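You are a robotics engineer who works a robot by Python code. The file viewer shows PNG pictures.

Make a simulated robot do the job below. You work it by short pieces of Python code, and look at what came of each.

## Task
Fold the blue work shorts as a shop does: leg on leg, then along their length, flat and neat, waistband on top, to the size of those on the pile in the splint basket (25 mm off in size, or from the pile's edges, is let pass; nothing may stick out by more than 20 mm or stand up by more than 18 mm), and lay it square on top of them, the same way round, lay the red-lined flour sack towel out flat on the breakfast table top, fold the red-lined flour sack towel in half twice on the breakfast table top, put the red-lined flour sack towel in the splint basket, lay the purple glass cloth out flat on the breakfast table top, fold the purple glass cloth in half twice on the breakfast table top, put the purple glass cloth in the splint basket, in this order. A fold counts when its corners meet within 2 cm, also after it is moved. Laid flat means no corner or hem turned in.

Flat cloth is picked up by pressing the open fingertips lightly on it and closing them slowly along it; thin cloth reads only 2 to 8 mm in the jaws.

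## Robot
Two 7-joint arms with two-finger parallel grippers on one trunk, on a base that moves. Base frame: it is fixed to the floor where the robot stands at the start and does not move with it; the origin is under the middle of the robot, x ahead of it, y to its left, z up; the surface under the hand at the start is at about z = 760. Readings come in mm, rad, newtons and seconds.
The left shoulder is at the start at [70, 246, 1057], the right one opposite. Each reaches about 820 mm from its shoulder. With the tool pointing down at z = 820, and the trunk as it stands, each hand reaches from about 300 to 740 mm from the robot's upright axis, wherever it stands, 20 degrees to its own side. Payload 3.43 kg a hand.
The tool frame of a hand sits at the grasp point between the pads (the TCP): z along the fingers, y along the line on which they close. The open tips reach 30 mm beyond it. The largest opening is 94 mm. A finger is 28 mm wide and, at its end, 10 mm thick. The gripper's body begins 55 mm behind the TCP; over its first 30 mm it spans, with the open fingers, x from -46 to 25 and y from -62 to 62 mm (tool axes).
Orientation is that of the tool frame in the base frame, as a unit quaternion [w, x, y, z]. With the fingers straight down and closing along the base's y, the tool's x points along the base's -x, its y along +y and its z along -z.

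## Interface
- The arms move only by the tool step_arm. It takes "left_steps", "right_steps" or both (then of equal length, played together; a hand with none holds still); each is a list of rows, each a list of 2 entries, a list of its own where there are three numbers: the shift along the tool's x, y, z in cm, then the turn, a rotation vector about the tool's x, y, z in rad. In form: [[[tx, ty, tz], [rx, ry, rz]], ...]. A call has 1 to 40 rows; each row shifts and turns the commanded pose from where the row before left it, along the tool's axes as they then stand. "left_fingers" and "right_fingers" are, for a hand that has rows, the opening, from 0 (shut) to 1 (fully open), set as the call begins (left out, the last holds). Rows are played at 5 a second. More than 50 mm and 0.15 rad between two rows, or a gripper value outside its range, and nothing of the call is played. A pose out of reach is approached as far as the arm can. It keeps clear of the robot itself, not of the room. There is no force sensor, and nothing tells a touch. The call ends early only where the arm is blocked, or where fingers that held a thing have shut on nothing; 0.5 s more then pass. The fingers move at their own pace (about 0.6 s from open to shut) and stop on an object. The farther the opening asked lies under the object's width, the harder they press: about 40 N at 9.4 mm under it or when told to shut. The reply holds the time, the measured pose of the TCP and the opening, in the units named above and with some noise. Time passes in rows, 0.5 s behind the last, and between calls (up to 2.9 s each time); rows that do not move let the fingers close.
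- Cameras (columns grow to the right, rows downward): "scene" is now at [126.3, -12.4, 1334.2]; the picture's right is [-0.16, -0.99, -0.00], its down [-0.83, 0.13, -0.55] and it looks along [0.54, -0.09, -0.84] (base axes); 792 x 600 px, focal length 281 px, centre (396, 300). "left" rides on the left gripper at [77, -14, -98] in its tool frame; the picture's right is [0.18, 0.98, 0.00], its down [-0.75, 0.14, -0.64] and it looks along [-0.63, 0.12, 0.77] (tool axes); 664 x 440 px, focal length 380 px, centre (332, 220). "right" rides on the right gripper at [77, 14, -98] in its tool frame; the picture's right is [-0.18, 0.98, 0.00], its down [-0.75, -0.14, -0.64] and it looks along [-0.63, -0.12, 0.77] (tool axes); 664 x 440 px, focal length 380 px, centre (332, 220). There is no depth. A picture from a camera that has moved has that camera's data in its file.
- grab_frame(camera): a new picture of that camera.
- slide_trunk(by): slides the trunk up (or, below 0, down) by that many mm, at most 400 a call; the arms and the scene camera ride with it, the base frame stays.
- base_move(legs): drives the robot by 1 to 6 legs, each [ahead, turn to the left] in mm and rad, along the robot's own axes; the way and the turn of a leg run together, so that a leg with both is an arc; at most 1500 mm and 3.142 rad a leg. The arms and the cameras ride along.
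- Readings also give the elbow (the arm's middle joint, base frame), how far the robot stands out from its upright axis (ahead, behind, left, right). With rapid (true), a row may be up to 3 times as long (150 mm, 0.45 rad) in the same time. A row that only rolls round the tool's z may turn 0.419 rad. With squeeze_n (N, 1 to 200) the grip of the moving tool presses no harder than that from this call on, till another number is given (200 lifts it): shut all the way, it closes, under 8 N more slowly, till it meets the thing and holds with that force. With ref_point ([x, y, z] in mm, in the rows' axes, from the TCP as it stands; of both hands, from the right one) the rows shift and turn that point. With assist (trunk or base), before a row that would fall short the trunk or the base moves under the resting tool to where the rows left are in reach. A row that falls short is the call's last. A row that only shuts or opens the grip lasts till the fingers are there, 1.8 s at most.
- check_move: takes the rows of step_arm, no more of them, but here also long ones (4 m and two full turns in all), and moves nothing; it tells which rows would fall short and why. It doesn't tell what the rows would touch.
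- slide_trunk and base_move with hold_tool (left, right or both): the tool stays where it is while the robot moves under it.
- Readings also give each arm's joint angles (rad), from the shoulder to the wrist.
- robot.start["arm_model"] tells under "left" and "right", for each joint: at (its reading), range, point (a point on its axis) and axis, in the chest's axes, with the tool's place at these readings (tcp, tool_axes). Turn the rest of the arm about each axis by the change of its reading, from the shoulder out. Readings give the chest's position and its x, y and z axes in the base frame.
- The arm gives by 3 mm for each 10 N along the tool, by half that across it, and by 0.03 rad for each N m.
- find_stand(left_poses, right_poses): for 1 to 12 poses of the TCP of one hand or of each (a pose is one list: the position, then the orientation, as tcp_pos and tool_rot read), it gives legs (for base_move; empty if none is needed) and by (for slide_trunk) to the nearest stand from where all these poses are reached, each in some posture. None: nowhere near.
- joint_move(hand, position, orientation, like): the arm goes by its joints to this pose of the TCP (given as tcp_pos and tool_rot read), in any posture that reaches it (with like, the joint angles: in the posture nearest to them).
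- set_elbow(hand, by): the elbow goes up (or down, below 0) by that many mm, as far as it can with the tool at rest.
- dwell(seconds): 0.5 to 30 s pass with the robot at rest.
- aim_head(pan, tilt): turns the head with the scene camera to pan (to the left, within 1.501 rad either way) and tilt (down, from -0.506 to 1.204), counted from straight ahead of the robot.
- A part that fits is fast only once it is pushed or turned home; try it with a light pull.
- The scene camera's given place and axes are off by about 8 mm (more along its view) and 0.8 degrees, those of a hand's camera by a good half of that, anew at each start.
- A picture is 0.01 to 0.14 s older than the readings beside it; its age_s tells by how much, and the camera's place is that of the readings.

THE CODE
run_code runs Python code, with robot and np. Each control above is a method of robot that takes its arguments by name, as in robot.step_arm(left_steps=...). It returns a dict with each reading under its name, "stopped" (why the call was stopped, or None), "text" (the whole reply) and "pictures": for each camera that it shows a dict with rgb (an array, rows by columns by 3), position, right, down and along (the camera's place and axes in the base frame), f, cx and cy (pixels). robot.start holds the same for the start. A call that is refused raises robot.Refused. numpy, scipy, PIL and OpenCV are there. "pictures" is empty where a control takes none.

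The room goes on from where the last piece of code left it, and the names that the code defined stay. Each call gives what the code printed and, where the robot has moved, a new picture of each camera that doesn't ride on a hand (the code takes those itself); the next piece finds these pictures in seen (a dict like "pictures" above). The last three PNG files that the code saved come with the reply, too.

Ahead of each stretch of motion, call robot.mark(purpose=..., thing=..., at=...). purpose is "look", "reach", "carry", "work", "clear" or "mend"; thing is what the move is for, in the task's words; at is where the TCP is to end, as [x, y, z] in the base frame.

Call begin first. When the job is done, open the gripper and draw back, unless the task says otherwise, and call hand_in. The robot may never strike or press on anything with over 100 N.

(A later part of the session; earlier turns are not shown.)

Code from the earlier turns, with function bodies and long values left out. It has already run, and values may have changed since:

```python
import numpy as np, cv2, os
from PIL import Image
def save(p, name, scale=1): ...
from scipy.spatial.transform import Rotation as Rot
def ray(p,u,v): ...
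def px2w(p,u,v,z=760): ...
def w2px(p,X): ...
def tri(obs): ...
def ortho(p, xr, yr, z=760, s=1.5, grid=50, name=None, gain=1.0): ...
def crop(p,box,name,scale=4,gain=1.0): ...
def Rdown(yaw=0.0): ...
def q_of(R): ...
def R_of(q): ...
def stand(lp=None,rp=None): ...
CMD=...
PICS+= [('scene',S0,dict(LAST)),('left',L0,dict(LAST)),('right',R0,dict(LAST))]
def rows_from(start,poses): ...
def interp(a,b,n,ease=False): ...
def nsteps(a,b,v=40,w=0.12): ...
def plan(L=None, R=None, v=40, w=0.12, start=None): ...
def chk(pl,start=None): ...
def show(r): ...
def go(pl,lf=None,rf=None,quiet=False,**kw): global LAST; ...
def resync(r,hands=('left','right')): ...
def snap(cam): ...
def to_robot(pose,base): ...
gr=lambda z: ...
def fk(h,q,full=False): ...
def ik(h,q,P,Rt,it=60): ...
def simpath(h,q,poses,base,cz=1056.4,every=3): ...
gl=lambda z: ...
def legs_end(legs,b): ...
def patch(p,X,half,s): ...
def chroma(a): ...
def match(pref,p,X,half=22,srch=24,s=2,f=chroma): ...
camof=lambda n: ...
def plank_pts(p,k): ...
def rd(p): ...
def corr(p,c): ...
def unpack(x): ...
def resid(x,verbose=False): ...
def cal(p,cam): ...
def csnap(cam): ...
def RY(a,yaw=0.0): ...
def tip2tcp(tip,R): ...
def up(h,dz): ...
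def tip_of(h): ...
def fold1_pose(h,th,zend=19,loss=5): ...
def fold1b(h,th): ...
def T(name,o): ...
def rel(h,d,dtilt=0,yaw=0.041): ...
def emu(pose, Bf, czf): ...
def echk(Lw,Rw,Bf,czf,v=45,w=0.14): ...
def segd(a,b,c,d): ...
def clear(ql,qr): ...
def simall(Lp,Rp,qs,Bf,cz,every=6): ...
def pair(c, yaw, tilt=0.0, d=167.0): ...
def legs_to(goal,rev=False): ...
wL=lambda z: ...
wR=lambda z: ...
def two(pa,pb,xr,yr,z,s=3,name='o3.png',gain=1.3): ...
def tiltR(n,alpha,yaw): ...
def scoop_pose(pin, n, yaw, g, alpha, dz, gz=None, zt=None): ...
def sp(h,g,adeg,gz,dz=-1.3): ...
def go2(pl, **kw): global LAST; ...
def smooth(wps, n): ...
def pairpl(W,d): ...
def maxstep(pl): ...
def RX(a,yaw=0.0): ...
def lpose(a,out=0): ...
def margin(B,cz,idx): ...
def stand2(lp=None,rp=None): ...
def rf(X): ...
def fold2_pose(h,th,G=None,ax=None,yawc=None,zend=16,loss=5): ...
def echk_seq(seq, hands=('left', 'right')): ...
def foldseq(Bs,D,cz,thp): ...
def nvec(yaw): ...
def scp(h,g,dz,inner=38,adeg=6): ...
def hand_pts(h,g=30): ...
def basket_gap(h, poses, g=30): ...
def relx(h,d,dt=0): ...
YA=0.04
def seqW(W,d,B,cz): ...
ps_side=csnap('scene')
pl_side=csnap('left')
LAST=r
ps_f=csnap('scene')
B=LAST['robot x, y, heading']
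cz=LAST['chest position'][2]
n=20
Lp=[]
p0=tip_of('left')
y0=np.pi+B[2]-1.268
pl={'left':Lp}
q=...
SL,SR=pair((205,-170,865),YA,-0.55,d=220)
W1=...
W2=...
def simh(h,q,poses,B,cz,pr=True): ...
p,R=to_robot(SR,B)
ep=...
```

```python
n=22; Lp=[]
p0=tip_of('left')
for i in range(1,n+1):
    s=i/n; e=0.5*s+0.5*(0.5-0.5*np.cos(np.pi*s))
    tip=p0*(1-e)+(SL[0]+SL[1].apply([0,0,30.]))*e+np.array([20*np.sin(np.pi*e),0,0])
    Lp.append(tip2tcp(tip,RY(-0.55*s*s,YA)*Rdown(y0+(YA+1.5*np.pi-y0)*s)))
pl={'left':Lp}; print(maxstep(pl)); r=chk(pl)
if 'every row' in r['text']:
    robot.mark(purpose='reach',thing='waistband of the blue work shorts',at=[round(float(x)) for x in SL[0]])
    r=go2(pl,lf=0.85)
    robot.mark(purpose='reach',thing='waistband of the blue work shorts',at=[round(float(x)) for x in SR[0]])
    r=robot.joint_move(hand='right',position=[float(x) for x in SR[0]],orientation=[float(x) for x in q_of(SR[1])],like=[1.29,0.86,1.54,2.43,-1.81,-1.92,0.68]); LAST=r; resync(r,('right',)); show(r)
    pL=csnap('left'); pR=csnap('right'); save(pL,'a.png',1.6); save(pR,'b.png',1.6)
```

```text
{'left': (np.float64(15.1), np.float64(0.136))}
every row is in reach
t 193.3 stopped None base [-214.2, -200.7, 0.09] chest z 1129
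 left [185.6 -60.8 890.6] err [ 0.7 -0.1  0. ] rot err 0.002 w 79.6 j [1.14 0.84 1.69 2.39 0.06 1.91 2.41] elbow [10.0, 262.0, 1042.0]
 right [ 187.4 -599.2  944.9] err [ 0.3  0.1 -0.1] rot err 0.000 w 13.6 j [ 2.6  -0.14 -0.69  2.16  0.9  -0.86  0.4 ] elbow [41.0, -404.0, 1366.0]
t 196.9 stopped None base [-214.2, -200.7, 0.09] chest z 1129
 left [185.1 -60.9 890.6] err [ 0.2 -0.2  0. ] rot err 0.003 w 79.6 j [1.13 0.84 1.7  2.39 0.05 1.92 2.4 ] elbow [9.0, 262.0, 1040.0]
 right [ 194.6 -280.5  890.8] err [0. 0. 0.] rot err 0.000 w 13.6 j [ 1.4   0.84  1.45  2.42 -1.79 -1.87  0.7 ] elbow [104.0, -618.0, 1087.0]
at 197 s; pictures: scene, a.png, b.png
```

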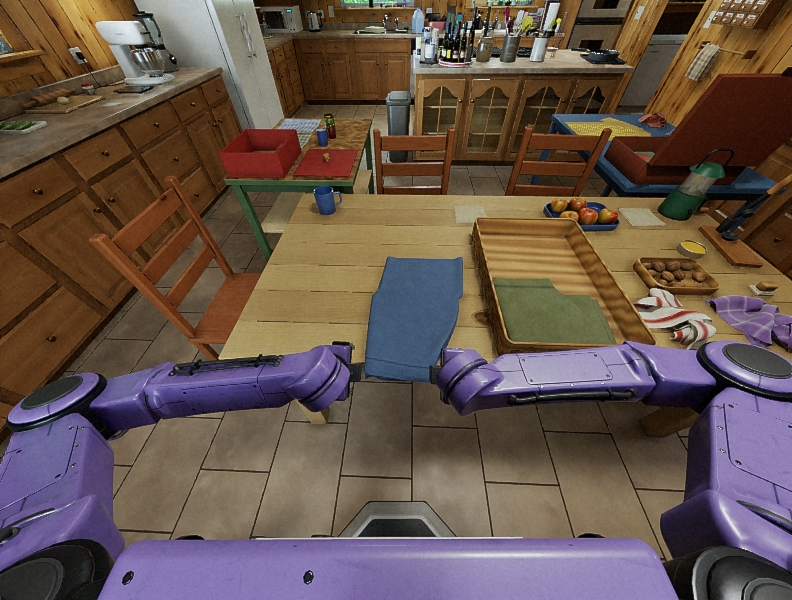

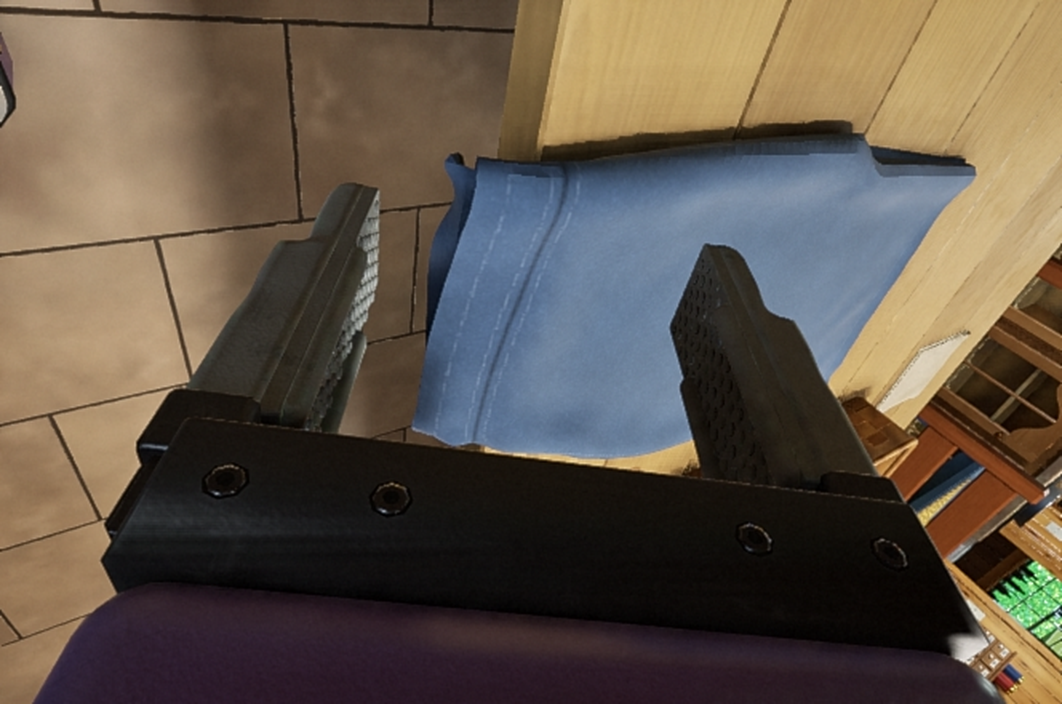

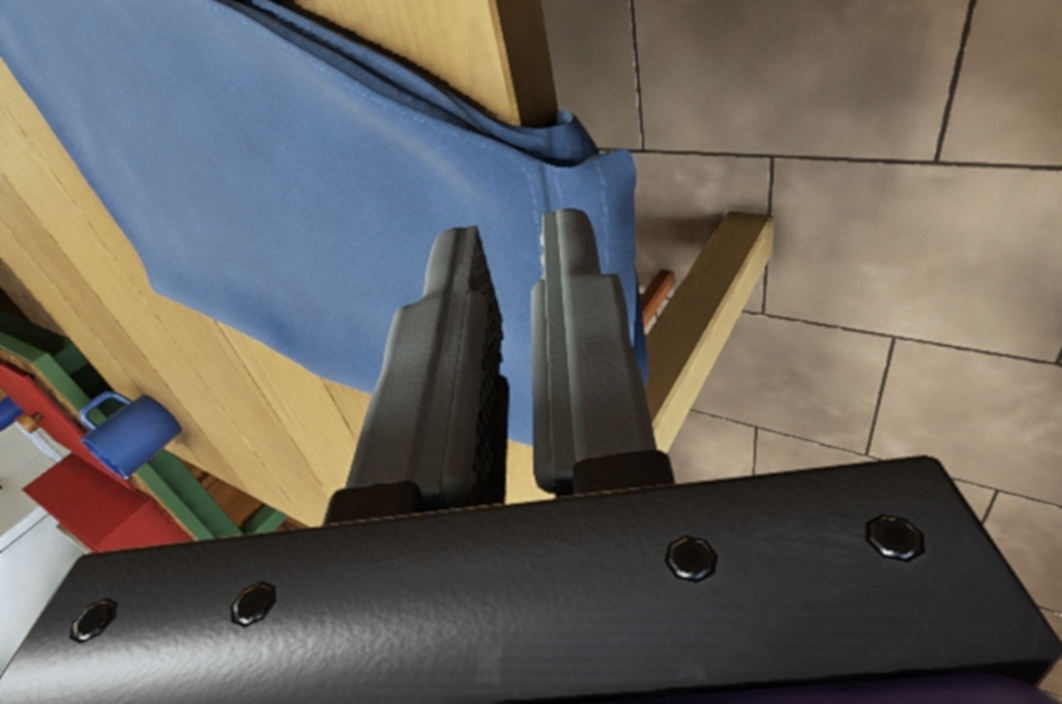

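```python
ps_g=csnap('scene')
crop(pR,(270,30,430,150),'a.png',7,1.5)
crop(pL,(240,70,400,300),'b.png',5,1.4)
ortho(ps_g,(200,760),(-420,20),z=764,s=1.8,grid=50,name='c.png',gain=1.4)
```

```text
at 197 s; pictures: a.png, b.png, c.png
```

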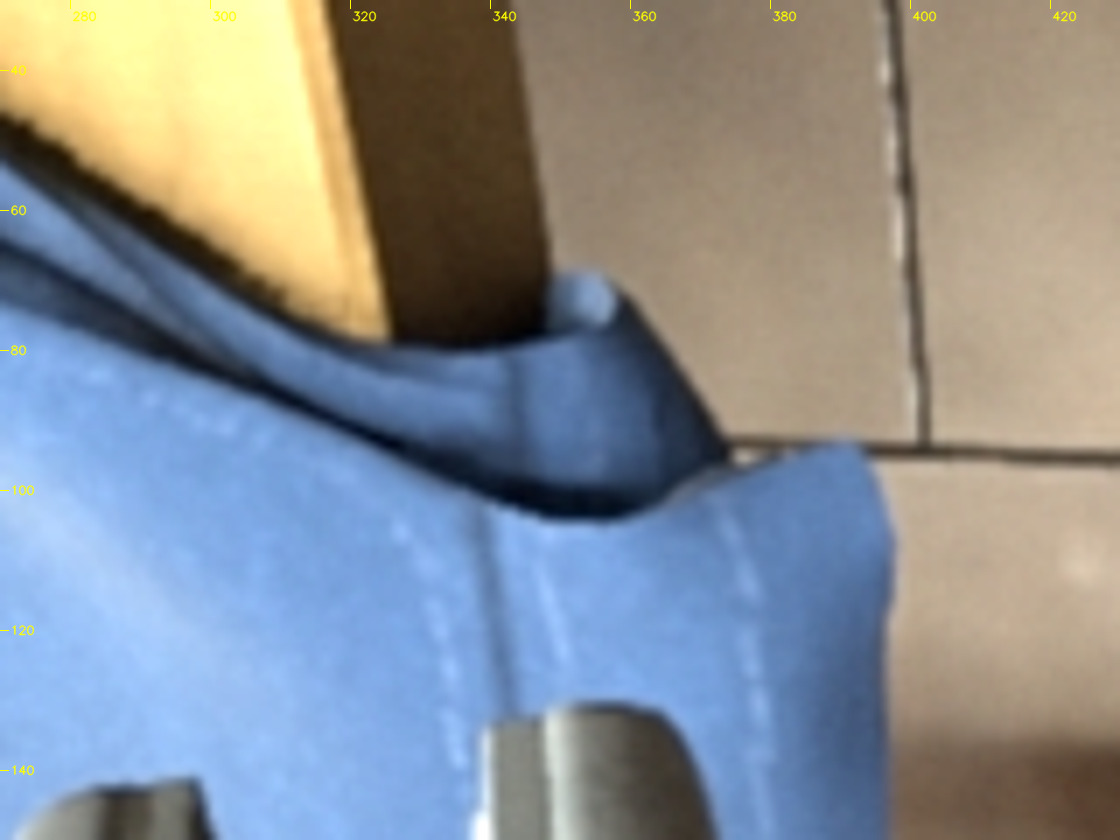

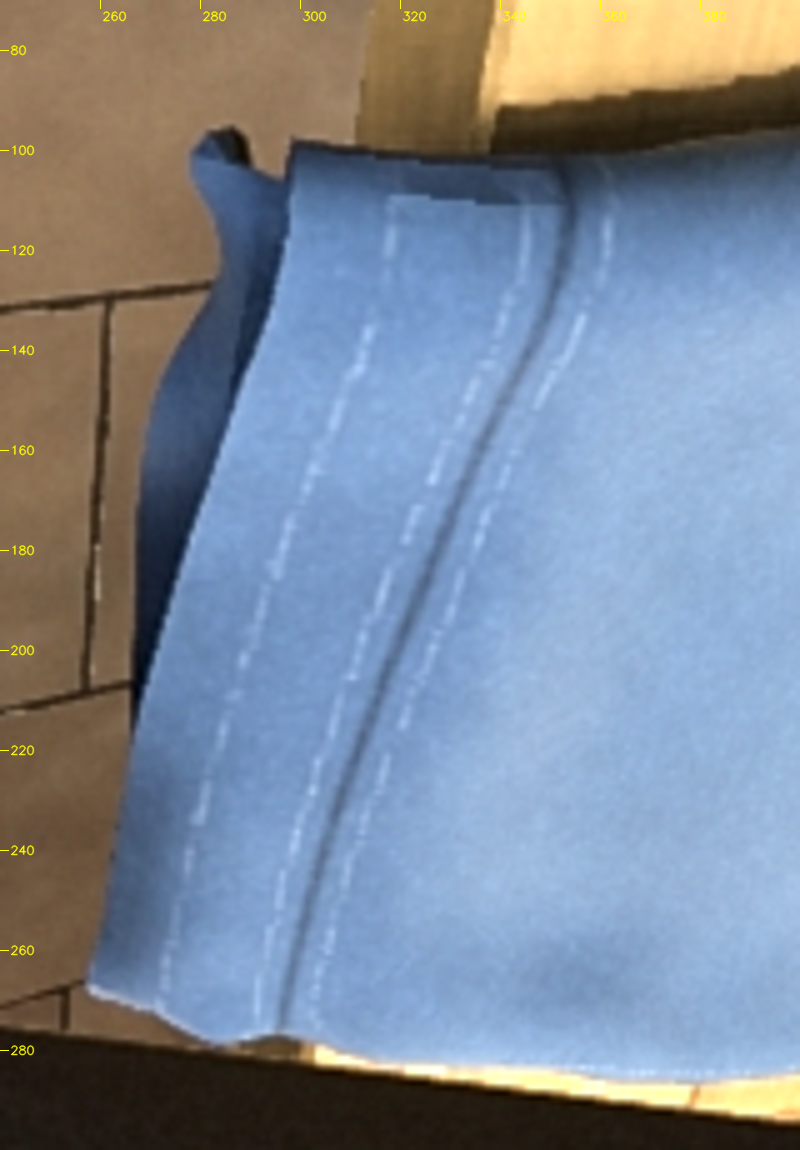

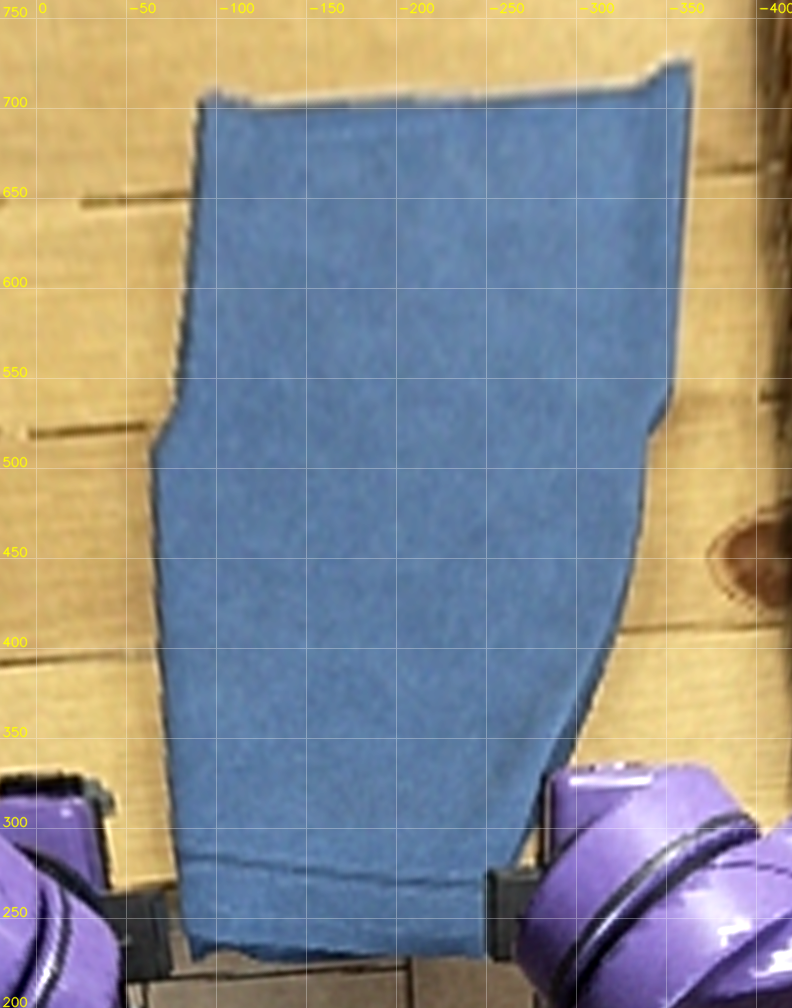

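```python
T('top centre corner',[(pL,298,98),(ps_f,364.3,372.5),(pl_side,171,149)])
T('seam centre',[(pL,352,102),(ps_f,365.7,358),(pl_side,157,112)])
T('back centre corner',[(pL,284,97),(ps_f,366,378.5),(ps_side,373,322)])
T('upper side corner',[(pR,391,93.5),(pL,258,268),(ps_side,405,382.5),(ps_f,431,382.5)])
T('upper side seam',[(pR,337,102),(pL,296,277),(ps_side,417,374.5),(ps_f,433,368)])
T('lower curl',[(pR,357,70),(ps_side,419,381.5),(ps_f,434,374)])
T('lower seam',[(pR,343,79),(ps_side,421.5,379.5)])
for nm,p,uv in (('L',pL,[(338,90),(343,30),(352,2)]),('R',pR,[(325,77),(317,30),(312,2)])):
    print(nm,[np.round(px2w(p,u,v,757),1) for u,v in uv])
# bottom of the table's edge
for nm,p,uv in (('L',pL,(311,97)),('R',pR,(348,68))):
    for z in (735,730,725,720): print(nm,z,np.round(px2w(p,*uv,z),1))
```

```text
top centre corner [240.1 -81.5 763.1] [3.9 2.1 4. ]
seam centre [276.1 -79.6 774.2] [3.4 2.3 2.9]
back centre corner [236.1 -85.  745.6] [3.1 1.8 1.4]
upper side corner [ 238.3 -255.8  745.8] [1.7 0.6 0.7 0.5]
upper side seam [ 267.1 -257.7  768. ] [0.4 1.1 1.6 1.1]
lower curl [ 269.  -264.8  734.3] [1.  0.4 0.8]
lower seam [ 271.9 -266.5  751.3] [1.3 1.3]
L [array([274.7, -74.9, 757. ]), array([267.9, -35.9, 757. ]), array([270. , -19.9, 757. ])]
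R [array([ 281.4, -268.2,  757. ]), array([ 281.6, -297. ,  757. ]), array([ 281.9, -312.2,  757. ])]
L 735 [268.  -89.8 735. ]
L 730 [271.3 -92.1 730. ]
L 725 [274.6 -94.4 725. ]
L 720 [277.9 -96.7 720. ]
R 735 [ 276.7 -266.   735. ]
R 730 [ 279.9 -263.9  730. ]
R 725 [ 283.  -261.9  725. ]
R 720 [ 286.1 -259.8  720. ]
at 197 s; pictures: none, as the robot has not moved
```

```python
def curW():
    a,b=tip_of('left'),tip_of('right'); z=CMD['left'][1].apply([0,0,1.]); 
    return (a+b)/2, np.linalg.norm(a-b), -np.arctan2(z[0],-z[2])
print(curW())
def pairpl2(Wd):
    ps=[pair(w[:3],w[3],w[4],d=w[5]) for w in Wd]
    return {'left':[p[0] for p in ps],'right':[p[1] for p in ps]}
def smooth2(wps,n,wd=(250,250,0.5)):
    from scipy.interpolate import PchipInterpolator
    w=np.array(wps,float); d=np.r_[0,np.cumsum(np.linalg.norm(np.diff(w[:,:3],axis=0),axis=1)+(np.abs(np.diff(w[:,3:],axis=0))*np.array(wd)[:w.shape[1]-3]).sum(1))]
    f=PchipInterpolator(d,w); s=np.linspace(0,1,n+1)[1:]; s=0.55*s+0.45*(0.5-0.5*np.cos(np.pi*s))
    return f(s*d[-1])
YE=0.055
Wa=[(205,-170,865,YA,-0.55,220),(195,-170,790,YE,-1.2,170),(210,-168,750,YE,-1.8,130)]
Wb=[(210,-168,750,YE,-1.8,130),(272,-168,762,YE,-1.8,125),(272,-172,764,YE,-1.7,145),(245,-172,840,YA,-1.0,145),(195,-172,935,YA,-0.5,145),(145,-172,985,YA,-0.25,145)]
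pl=pairpl2(np.vstack([smooth2(Wa,14),smooth2(Wb,26)])); print(maxstep(pl)); r=chk(pl)
qs=simall(pl['left'],pl['right'],{h:np.array(LAST[h+'_joint angles']) for h in ('left','right')},B,cz,every=4)
```

```text
(array([ 205.43447396, -169.97524498,  865.11216953]), np.float64(219.98711385075387), np.float64(-0.5496434866898875))
{'left': (np.float64(24.6), np.float64(0.112)), 'right': (np.float64(24.5), np.float64(0.112))}
left hand would fall short: row 19 (row 19: joint 7 at its end (1 is at the shoulder); short by 3.0 mm and 0.052 rad; another posture of the arm reaches the last pose; with assist the robot looks for a place from which the rows are in reach)
0 [182. -63. 883.] [ 1.11  0.83  1.65  2.4  -0.04  1.91  2.44] [ 1.37  0.84  1.41  2.44 -1.89 -1.88  0.74] [np.float64(0.0), np.float64(0.0)] (216, 216, 216)
4 [167. -76. 836.] [ 1.01  0.77  1.36  2.38 -0.68  1.93  2.64] [ 1.2   0.72  1.18  2.4  -2.43 -2.04  1.  ] [np.float64(0.0), np.float64(0.0)] (191, 191, 191)
8 [163. -92. 784.] [ 0.85  0.6   1.13  2.08 -1.42  2.07  2.79] [ 1.01  0.5   0.96  2.08 -2.84 -2.34  1.35] [np.float64(0.0), np.float64(0.0)] (159, 159, 159)
12 [ 174. -103.  748.] [ 0.71  0.42  1.11  1.64 -1.88  2.21  2.89] [ 0.9   0.29  0.86  1.64 -2.84 -2.66  1.75] [np.float64(0.0), np.float64(0.0)] (134, 134, 134)
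16 [ 238. -107.  754.] [ 0.91  0.28  0.96  1.48 -1.69  2.24  2.98] [ 1.03  0.21  0.79  1.51 -2.8  -2.53  1.77] [np.float64(0.0), np.float64(0.0)] (125, 125, 125)
20 [ 236. -101.  774.] [ 0.97  0.44  1.06  1.78 -1.4   2.02  2.98] [ 1.23  0.29  0.75  1.81 -2.67 -2.36  1.65] [np.float64(0.0), np.float64(0.0)] (145, 145, 145)
24 [ 224. -101.  826.] [ 1.12  0.59  1.2   2.14 -0.88  1.89  2.83] [ 1.51  0.4   0.83  2.17 -2.41 -2.09  1.4 ] [np.float64(0.0), np.float64(0.0)] (145, 145, 145)
28 [ 208. -100.  887.] [ 1.25  0.67  1.43  2.33 -0.3   1.92  2.61] [ 1.75  0.54  1.01  2.36 -2.03 -1.8   1.08] [np.float64(0.0), np.float64(0.0)] (145, 145, 145)
32 [ 184. -100.  948.] [1.36 0.67 1.68 2.36 0.17 2.07 2.43] [ 1.92  0.64  1.22  2.4  -1.53 -1.69  0.81] [np.float64(0.0), np.float64(0.0)] (145, 145, 145)
36 [ 156. -100.  992.] [1.43 0.65 1.83 2.34 0.46 2.22 2.33] [ 2.02  0.68  1.34  2.37 -1.12 -1.7   0.68] [np.float64(0.0), np.float64(0.0)] (145, 145, 145)
39 [ 135. -100. 1014.] [1.47 0.64 1.9  2.33 0.58 2.31 2.3 ] [ 2.07  0.68  1.39  2.35 -0.92 -1.72  0.65] [np.float64(0.0), np.float64(0.0)] (145, 145, 145)
at 197 s; pictures: scene
```

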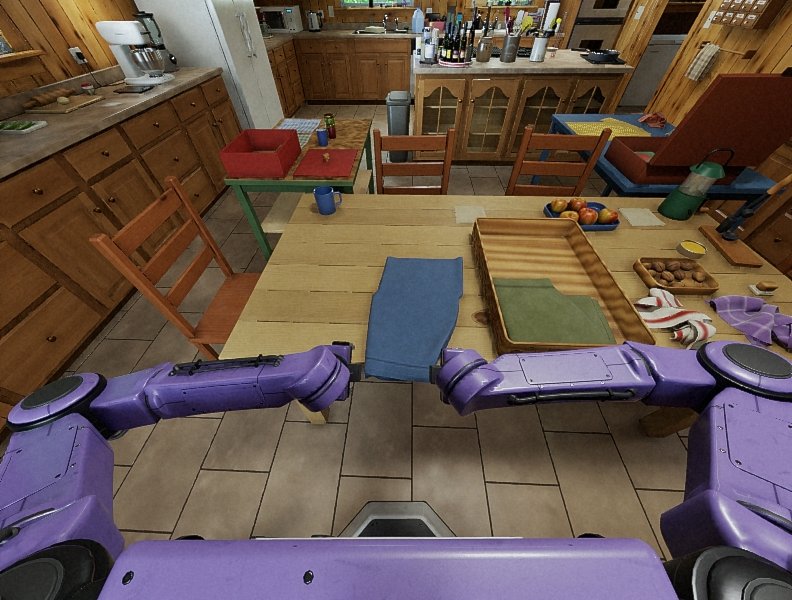

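```python
for tl in (-1.72,-1.65,-1.57):
    Wa=[(205,-170,865,YA,-0.55,220),(195,-170,790,YE,-1.2,170),(210,-168,750,YE,tl,130)]
    Wb=[(210,-168,750,YE,tl,130),(272,-168,762,YE,tl,125),(272,-172,764,YE,tl,145),(245,-172,840,YA,-1.0,145),(195,-172,935,YA,-0.5,145),(145,-172,985,YA,-0.25,145)]
    pl=pairpl2(np.vstack([smooth2(Wa,14),smooth2(Wb,26)])); print(tl); r=chk(pl)
```

```text
-1.72
every row is in reach
-1.65
every row is in reach
-1.57
every row is in reach
at 197 s; pictures: scene
```

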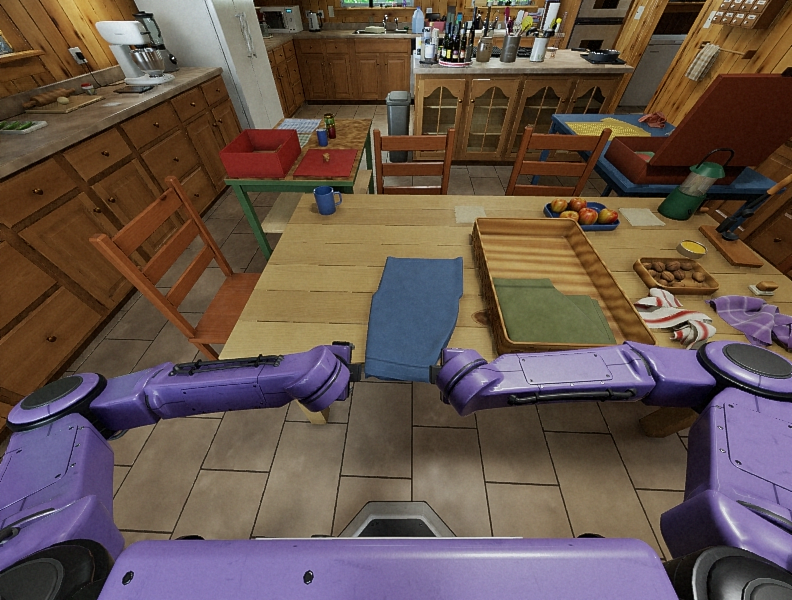

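```python
TL=-1.68
Wa=[(205,-170,865,YA,-0.55,220),(195,-170,790,YE,-1.2,170),(212,-168,750,YE,TL,130)]
pl=pairpl2(smooth2(Wa,13)); print(maxstep(pl))
robot.mark(purpose='reach',thing='waistband of the blue work shorts',at=[238,-103,762])
r=go2(pl,lf=1.0,rf=1.0)
pL=csnap('left'); pR=csnap('right')
Image.fromarray(np.rot90(np.array(Image.fromarray(np.clip(pL['rgb']*1.3,0,255).astype(np.uint8)).resize((1062,704),Image.BICUBIC)),1)).save('a.png')
Image.fromarray(np.rot90(np.array(Image.fromarray(np.clip(pR['rgb']*1.3,0,255).astype(np.uint8)).resize((1062,704),Image.BICUBIC)),-1)).save('b.png')
```

```text
{'left': (np.float64(14.9), np.float64(0.109)), 'right': (np.float64(14.8), np.float64(0.109))}
t 200.1 stopped None base [-214.2, -200.7, 0.09] chest z 1130
 left [ 178.5 -104.3  746.6] err [-0.2  0.4 -0.1] rot err 0.005 w 93.8 j [ 0.72  0.44  1.12  1.67 -1.8   2.15  2.9 ] elbow [-7.0, 162.0, 915.0]
 right [ 184.9 -234.5  746.3] err [-0.9  0.  -0.4] rot err 0.003 w 93.5 j [ 0.96  0.25  0.82  1.66 -2.74 -2.65  1.77] elbow [102.0, -473.0, 948.0]
at 200 s; pictures: scene, a.png, b.png
```

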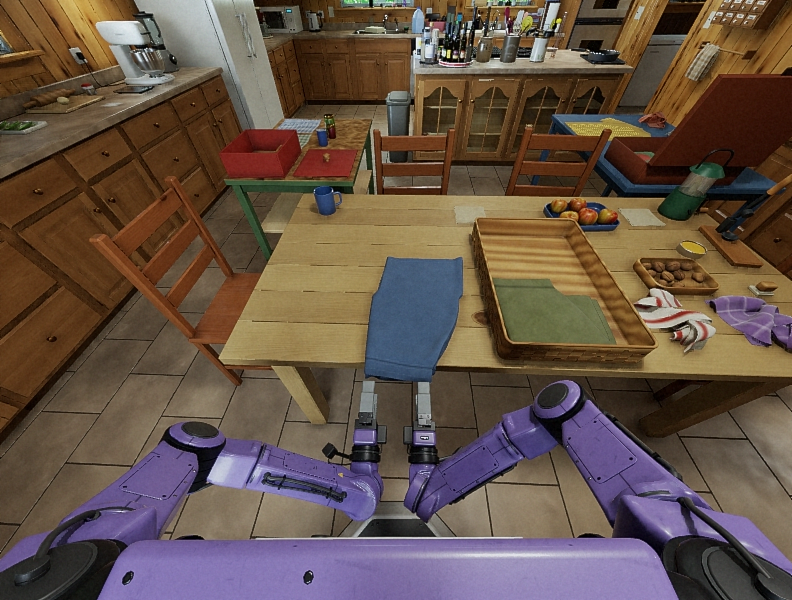

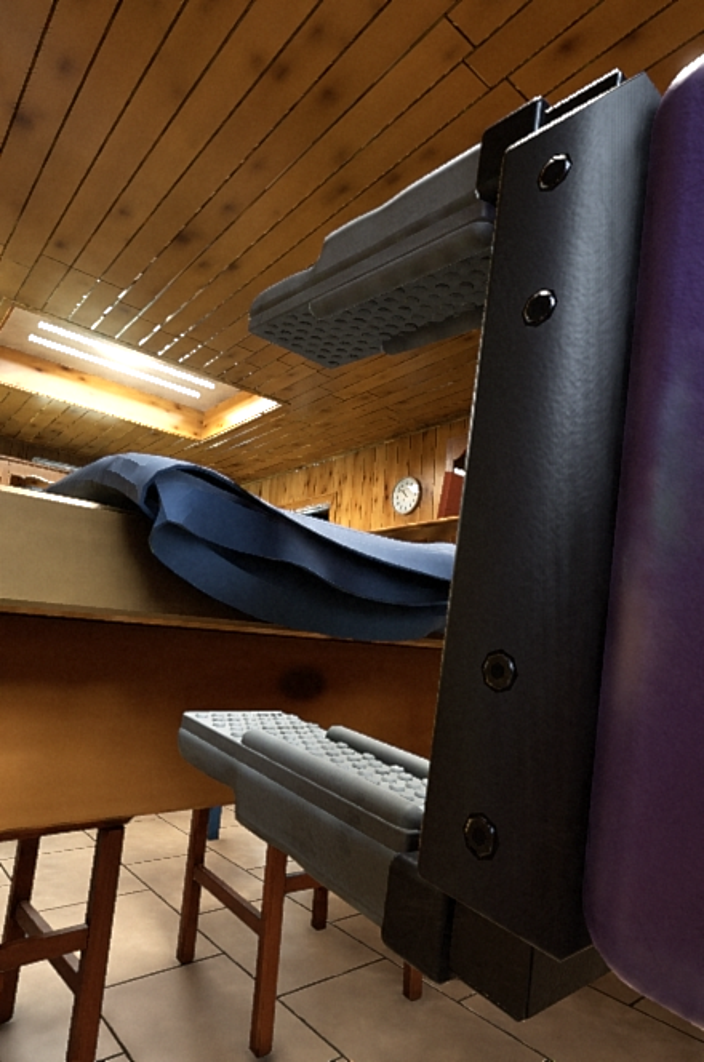

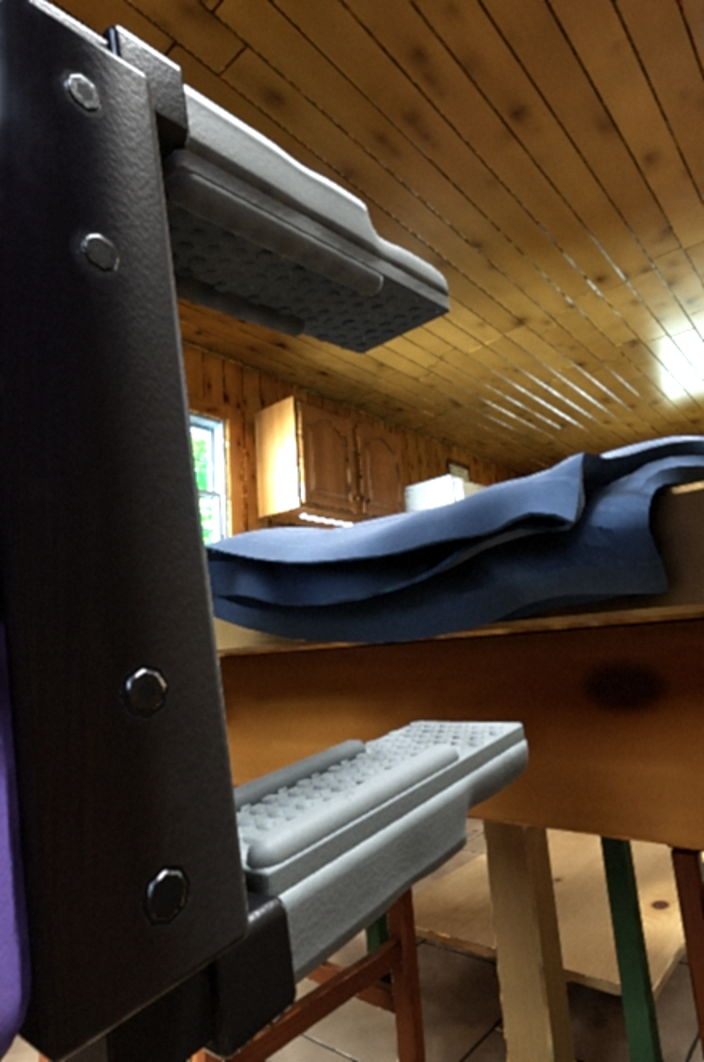

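```python
def side(p,h,box,name,scale=5,gain=2.0):
    crop(p,box,name,scale,gain)
    Image.fromarray(np.rot90(np.array(Image.open(name)),1 if h=='left' else -1)).save(name)
side(pL,'left',(250,10,390,300),'a.png',5,2.6)
side(pR,'right',(260,0,410,320),'b.png',5,2.6)
print(np.round(pL['position']),np.round(pR['position']))
```

```text
[ 74. -28. 720.] [ 100. -315.  719.]
at 200 s; pictures: a.png, b.png
```

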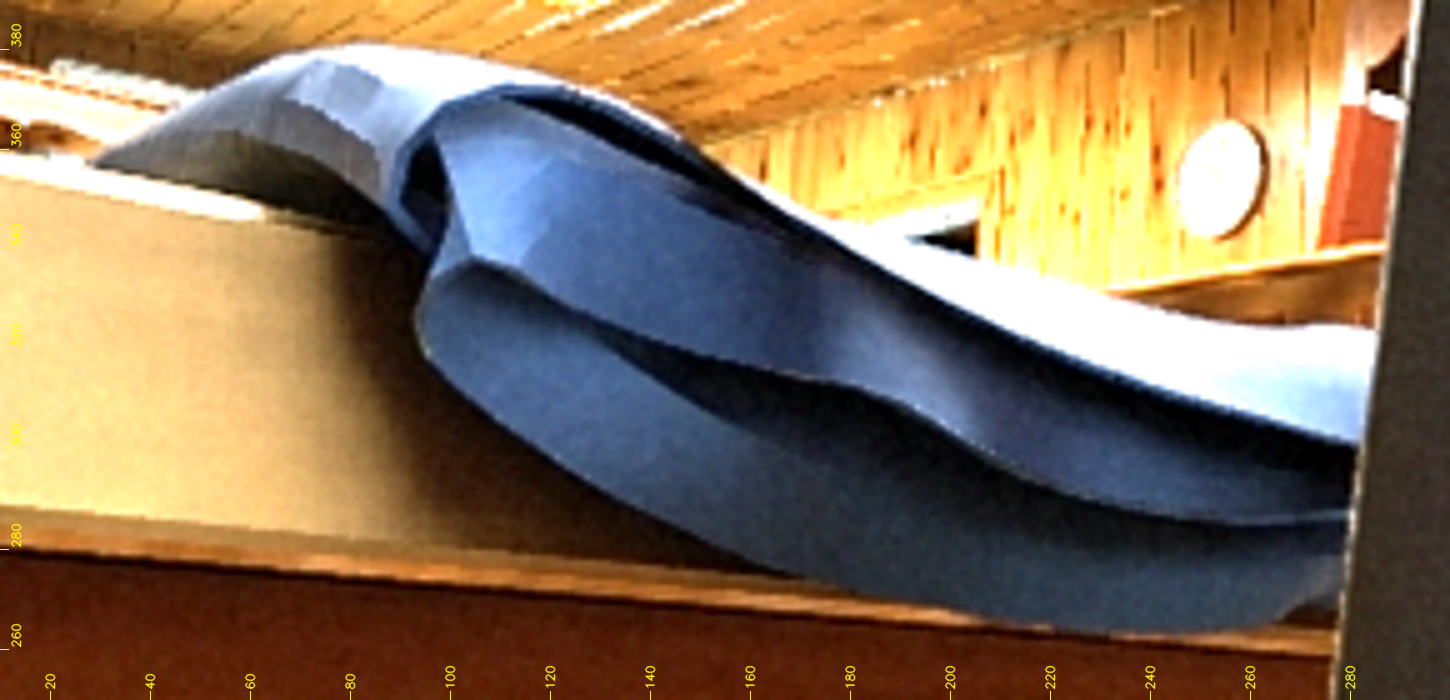

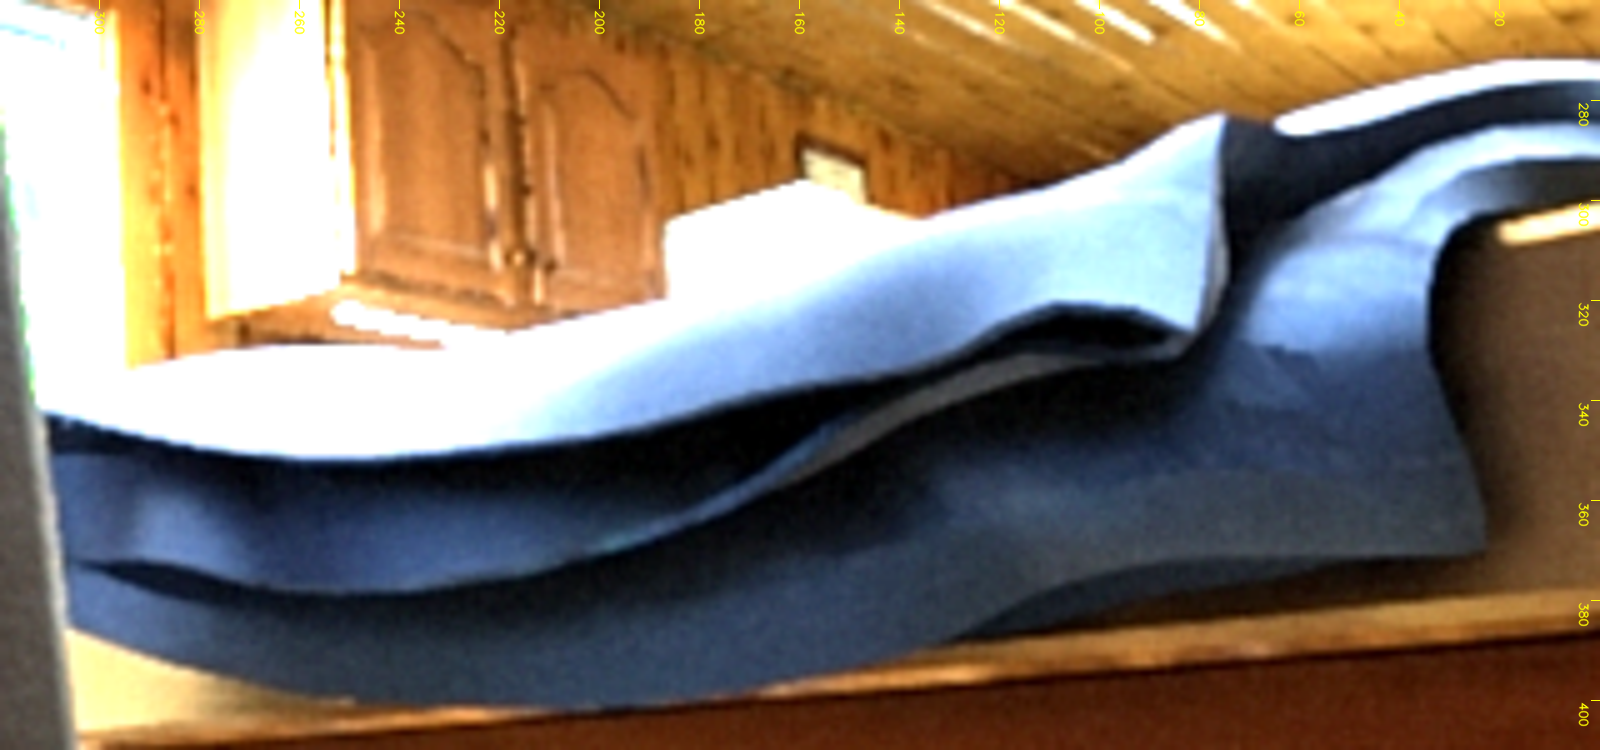

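```python
print([(i,c,round(s['time'])) for i,(c,p,s) in enumerate(PICS)][-10:])
pL0=cal(PICS[-5][1],'left'); pR0=cal(PICS[-4][1],'right')
ortho(pL0,(245,305),(-110,10),z=756,s=8,grid=10,name='a.png',gain=1.2)
ortho(pR0,(255,315),(-340,-220),z=756,s=8,grid=10,name='b.png',gain=1.2)
```

```text
[(89, 'right', 177), (90, 'scene', 177), (91, 'scene', 177), (92, 'left', 177), (93, 'scene', 188), (94, 'left', 197), (95, 'right', 197), (96, 'scene', 197), (97, 'left', 200), (98, 'right', 200)]
at 200 s; pictures: a.png, b.png
```

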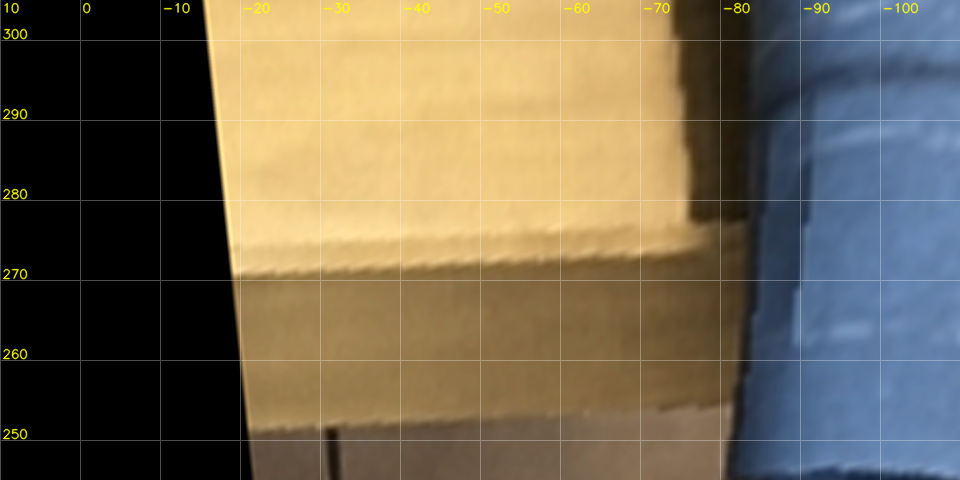

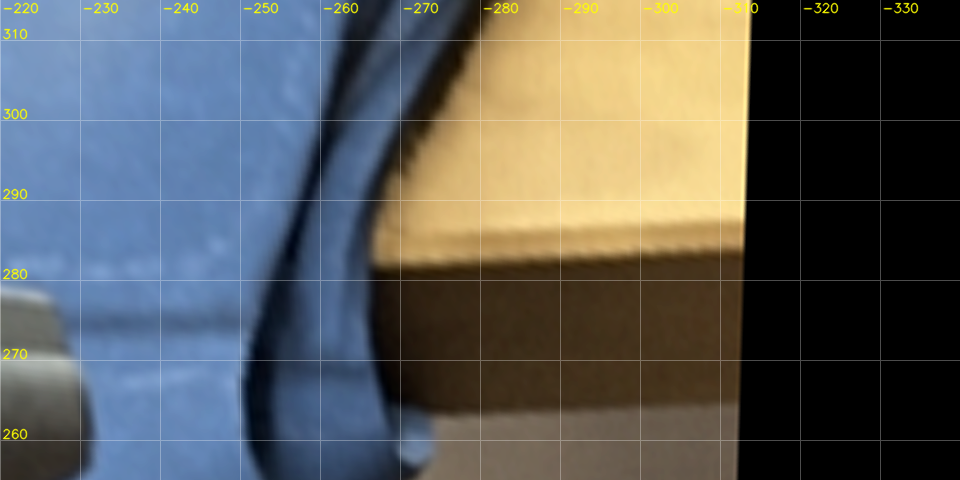

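```python
YE=0.046
def xface(y): return 269.7-0.0455*y
def lowpose(h,y,gap,zpad,g,tilt=TL,roll=0.0):
    R=RY(tilt,YE)*Rdown(YE+(1.5 if h=='left' else 0.5)*np.pi)*Rot.from_rotvec([0,0,roll])
    u=R.apply([0,1,0]); u=u*np.sign(u[2])
    P=np.array([xface(y)-gap,y,zpad])
    return tip2tcp(P+u*g/2,R)
def pch(wps,n,ease=0.45):
    from scipy.interpolate import PchipInterpolator
    w=np.array(wps,float); t=w[:,0]; f=PchipInterpolator(t,w[:,1:]); s=np.linspace(0,1,n+1)[1:]; s=(1-ease)*s+ease*(0.5-0.5*np.cos(np.pi*s))
    return f(t[0]+s*(t[-1]-t[0]))
G=60
# columns: t, right y, gap, pad z, left y, gap, pad z
A=[(0,-233,60,720,-103,60,720),(150,-85,56,730,55,50,730),(185,-56,40,734,88,35,734),(225,-54,5,736,90,8,736)]
Bq=[(0,-54,5,736,90,8,736),(30,-84,4,742,62,8,736),(55,-109,4,753,38,8,736),(150,-204,4,755,-57,4,737),(172,-226,4,755,-79,4,743),(189,-243,4,755,-96,4,753)]
def mk(rows,roll=0.0,g=G): return {'right':[lowpose('right',*w[:3],g,roll=roll) for w in rows],'left':[lowpose('left',*w[3:6],g) for w in rows]}
pa=mk(pch(A,12)); pb=mk(pch(Bq,26,0.2))
pl={h:pa[h]+pb[h] for h in pa}; print(maxstep(pl)); r=chk(pl)
qs=simall(pl['left'],pl['right'],{h:np.array(LAST[h+'_joint angles']) for h in ('left','right')},B,cz,every=6)
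print(CMD['right'][1].as_matrix().round(2))
```

```text
{'right': (np.float64(22.2), np.float64(0.009)), 'left': (np.float64(24.0), np.float64(0.009))}
left hand would fall short: row 8, 9, 10, 11, 12 (row 8: joint 6, 7 at its end (1 is at the shoulder); short by 19.0 mm and 0.0 rad; another posture of the arm reaches the last pose; with assist the robot looks for a place from which the rows are in reach)
0 [181. -91. 747.] [ 0.74  0.47  1.1   1.7  -1.79  2.14  2.94] [ 0.95  0.22  0.83  1.64 -2.73 -2.65  1.76] [np.float64(0.0), np.float64(0.0)] (131, 131, 131)
6 [183.  40. 755.] [ 1.33  0.29  0.29  1.84 -1.75  2.84  2.98] [ 0.91 -0.14  0.88  1.33 -2.63 -2.53  1.62] [np.float64(1.5), np.float64(0.0)] (139, 139, 139)
7 [186.  63. 757.] [ 1.37  0.28  0.22  1.85 -1.73  2.84  2.98] [ 0.91 -0.21  0.87  1.25 -2.62 -2.49  1.59] [np.float64(5.2), np.float64(0.0)] (141, 141, 141)
8 [195.  84. 760.] [ 1.41  0.22  0.11  1.84 -1.64  2.84  2.98] [ 0.93 -0.28  0.85  1.17 -2.61 -2.41  1.56] [np.float64(6.3), np.float64(0.0)] (144, 144, 144)
12 [225.  83. 763.] [ 1.3   0.63  0.5   1.79 -1.57  2.23  2.98] [ 1.   -0.29  0.82  1.12 -2.6  -2.28  1.52] [np.float64(0.2), np.float64(0.0)] (145, 145, 145)
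18 [227.  44. 763.] [ 1.23  0.59  0.6   1.79 -1.57  2.22  2.98] [ 1.06 -0.13  0.86  1.35 -2.6  -2.39  1.57] [np.float64(0.1), np.float64(0.0)] (148, 148, 148)
24 [230.  -3. 763.] [ 1.14  0.54  0.75  1.76 -1.57  2.19  2.98] [ 1.1   0.03  0.85  1.52 -2.62 -2.46  1.62] [np.float64(0.1), np.float64(0.0)] (149, 149, 149)
30 [235. -50. 763.] [ 1.03  0.48  0.9   1.71 -1.57  2.14  2.98] [ 1.13  0.16  0.82  1.64 -2.66 -2.49  1.67] [np.float64(0.0), np.float64(0.0)] (148, 148, 148)
36 [237. -92. 775.] [ 0.98  0.41  0.99  1.7  -1.56  2.13  2.98] [ 1.16  0.27  0.78  1.73 -2.69 -2.5   1.72] [np.float64(0.0), np.float64(0.0)] (147, 147, 147)
37 [237. -98. 780.] [ 0.98  0.4   1.    1.71 -1.56  2.13  2.98] [ 1.17  0.28  0.77  1.74 -2.7  -2.5   1.73] [np.float64(0.0), np.float64(0.0)] (147, 147, 147)
[[ 0.05  0.11  0.99]
 [-1.    0.01  0.05]
 [-0.   -0.99  0.11]]
at 200 s; pictures: scene
```

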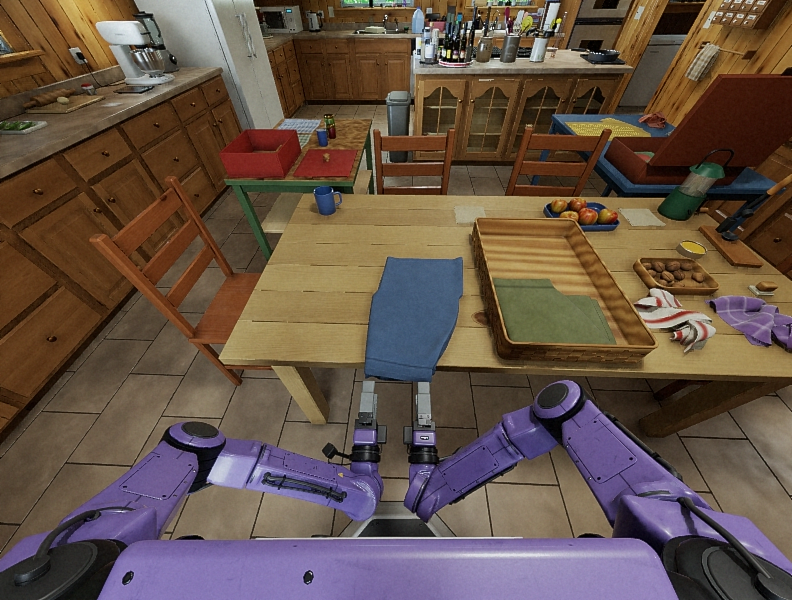

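```python
def mk(rows,roll=0.0,g=G): return {'right':[lowpose('right',*w[:3],g,roll=roll) for w in rows],'left':[lowpose('left',*w[3:6],g,tilt=w[6]) for w in rows]}
A=[(0,-233,60,720,-103,60,720,TL),(150,-85,56,730,45,55,732,-1.42),(185,-56,40,734,72,48,736,-1.35),(225,-54,5,736,74,35,738,-1.35)]
Bq=[(0,-54,5,736,74,35,738,-1.35),(30,-84,4,742,48,28,737,-1.42),(55,-109,4,753,26,22,736,-1.48),(150,-204,4,755,-57,4,737,-1.64),(172,-226,4,755,-79,4,743,-1.66),(189,-243,4,755,-96,4,753,-1.66)]
pa=mk(pch(A,12)); pb=mk(pch(Bq,26,0.2))
pl={h:pa[h]+pb[h] for h in pa}; print(maxstep(pl)); r=chk(pl)
qs=simall(pl['left'],pl['right'],{h:np.array(LAST[h+'_joint angles']) for h in ('left','right')},B,cz,every=6)
```

```text
{'right': (np.float64(22.2), np.float64(0.009)), 'left': (np.float64(22.2), np.float64(0.047))}
left hand would fall short: row 5, 6, 7, 8, 9, 10 (row 5: joint 7 at its end (1 is at the shoulder); short by 22.0 mm and 0.052 rad; another posture of the arm reaches the last pose; with assist the robot looks for a place from which the rows are in reach)
right hand would fall short: row 7, 8, 9, 10, 11 (row 7: the arm would meet the other arm; short by 13.0 mm and 0.0 rad; another posture of the arm reaches the last pose; with assist the robot looks for a place from which the rows are in reach)
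0 [181. -91. 748.] [ 0.75  0.48  1.1   1.71 -1.77  2.13  2.94] [ 0.95  0.22  0.83  1.64 -2.73 -2.65  1.76] [np.float64(0.0), np.float64(0.0)] (131, 131, 131)
6 [186.  32. 764.] [ 0.71  0.98  1.27  2.04 -1.5   1.63  2.98] [ 0.91 -0.14  0.88  1.33 -2.63 -2.53  1.62] [np.float64(0.1), np.float64(0.0)] (141, 141, 141)
9 [199.  72. 773.] [-0.37  0.87  2.55  2.1  -1.34  0.84  2.98] [ 0.95 -0.29  0.84  1.14 -2.6  -2.36  1.54] [np.float64(17.7), np.float64(0.0)] (141, 141, 138)
10 [204.  73. 773.] [-0.35  0.86  2.55  2.1  -1.32  0.84  2.98] [ 0.98 -0.3   0.82  1.12 -2.6  -2.31  1.53] [np.float64(17.9), np.float64(0.0)] (142, 142, 137)
11 [209.  73. 774.] [-0.34  0.86  2.55  2.09 -1.3   0.83  2.98] [ 1.   -0.31  0.81  1.09 -2.6  -2.26  1.51] [np.float64(17.7), np.float64(0.0)] (143, 143, 136)
12 [210.  68. 773.] [-0.34  0.83  2.55  2.08 -1.33  0.82  2.98] [ 1.   -0.29  0.82  1.12 -2.6  -2.28  1.52] [np.float64(16.7), np.float64(0.0)] (142, 142, 136)
13 [211.  62. 773.] [-0.34  0.8   2.55  2.06 -1.37  0.82  2.98] [ 1.01 -0.26  0.82  1.15 -2.6  -2.3   1.53] [np.float64(15.6), np.float64(0.0)] (141, 141, 136)
14 [212.  57. 772.] [-0.33  0.77  2.55  2.05 -1.4   0.81  2.98] [ 1.02 -0.24  0.83  1.19 -2.6  -2.31  1.54] [np.float64(14.2), np.float64(0.0)] (140, 140, 136)
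15 [213.  51. 772.] [-0.33  0.74  2.55  2.04 -1.44  0.8   2.98] [ 1.03 -0.21  0.83  1.22 -2.6  -2.33  1.55] [np.float64(12.3), np.float64(0.0)] (140, 140, 136)
16 [215.  45. 771.] [-0.33  0.71  2.55  2.02 -1.48  0.8   2.98] [ 1.04 -0.19  0.84  1.26 -2.6  -2.35  1.56] [np.float64(9.6), np.float64(0.0)] (139, 139, 136)
17 [216.  38. 770.] [-0.32  0.68  2.55  2.   -1.52  0.8   2.98] [ 1.05 -0.16  0.85  1.3  -2.6  -2.37  1.57] [np.float64(5.6), np.float64(0.0)] (139, 139, 137)
18 [218.  32. 769.] [-0.31  0.65  2.55  1.98 -1.57  0.8   2.98] [ 1.06 -0.13  0.86  1.35 -2.6  -2.39  1.57] [np.float64(0.3), np.float64(0.0)] (140, 140, 139)
24 [228.  -9. 767.] [ 0.38  0.81  1.72  1.87 -1.6   1.44  2.98] [ 1.1   0.03  0.85  1.52 -2.62 -2.46  1.62] [np.float64(0.1), np.float64(0.0)] (142, 142, 142)
30 [236. -51. 765.] [ 0.79  0.62  1.22  1.75 -1.59  1.85  2.98] [ 1.13  0.16  0.82  1.64 -2.66 -2.49  1.67] [np.float64(0.0), np.float64(0.0)] (147, 147, 147)
36 [237. -92. 776.] [ 0.89  0.47  1.12  1.72 -1.58  2.01  2.98] [ 1.16  0.27  0.78  1.73 -2.69 -2.5   1.72] [np.float64(0.0), np.float64(0.0)] (147, 147, 147)
37 [238. -97. 780.] [ 0.89  0.46  1.12  1.72 -1.57  2.02  2.98] [ 1.17  0.28  0.77  1.74 -2.7  -2.5   1.73] [np.float64(0.0), np.float64(0.0)] (147, 147, 147)
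at 200 s; pictures: scene
```

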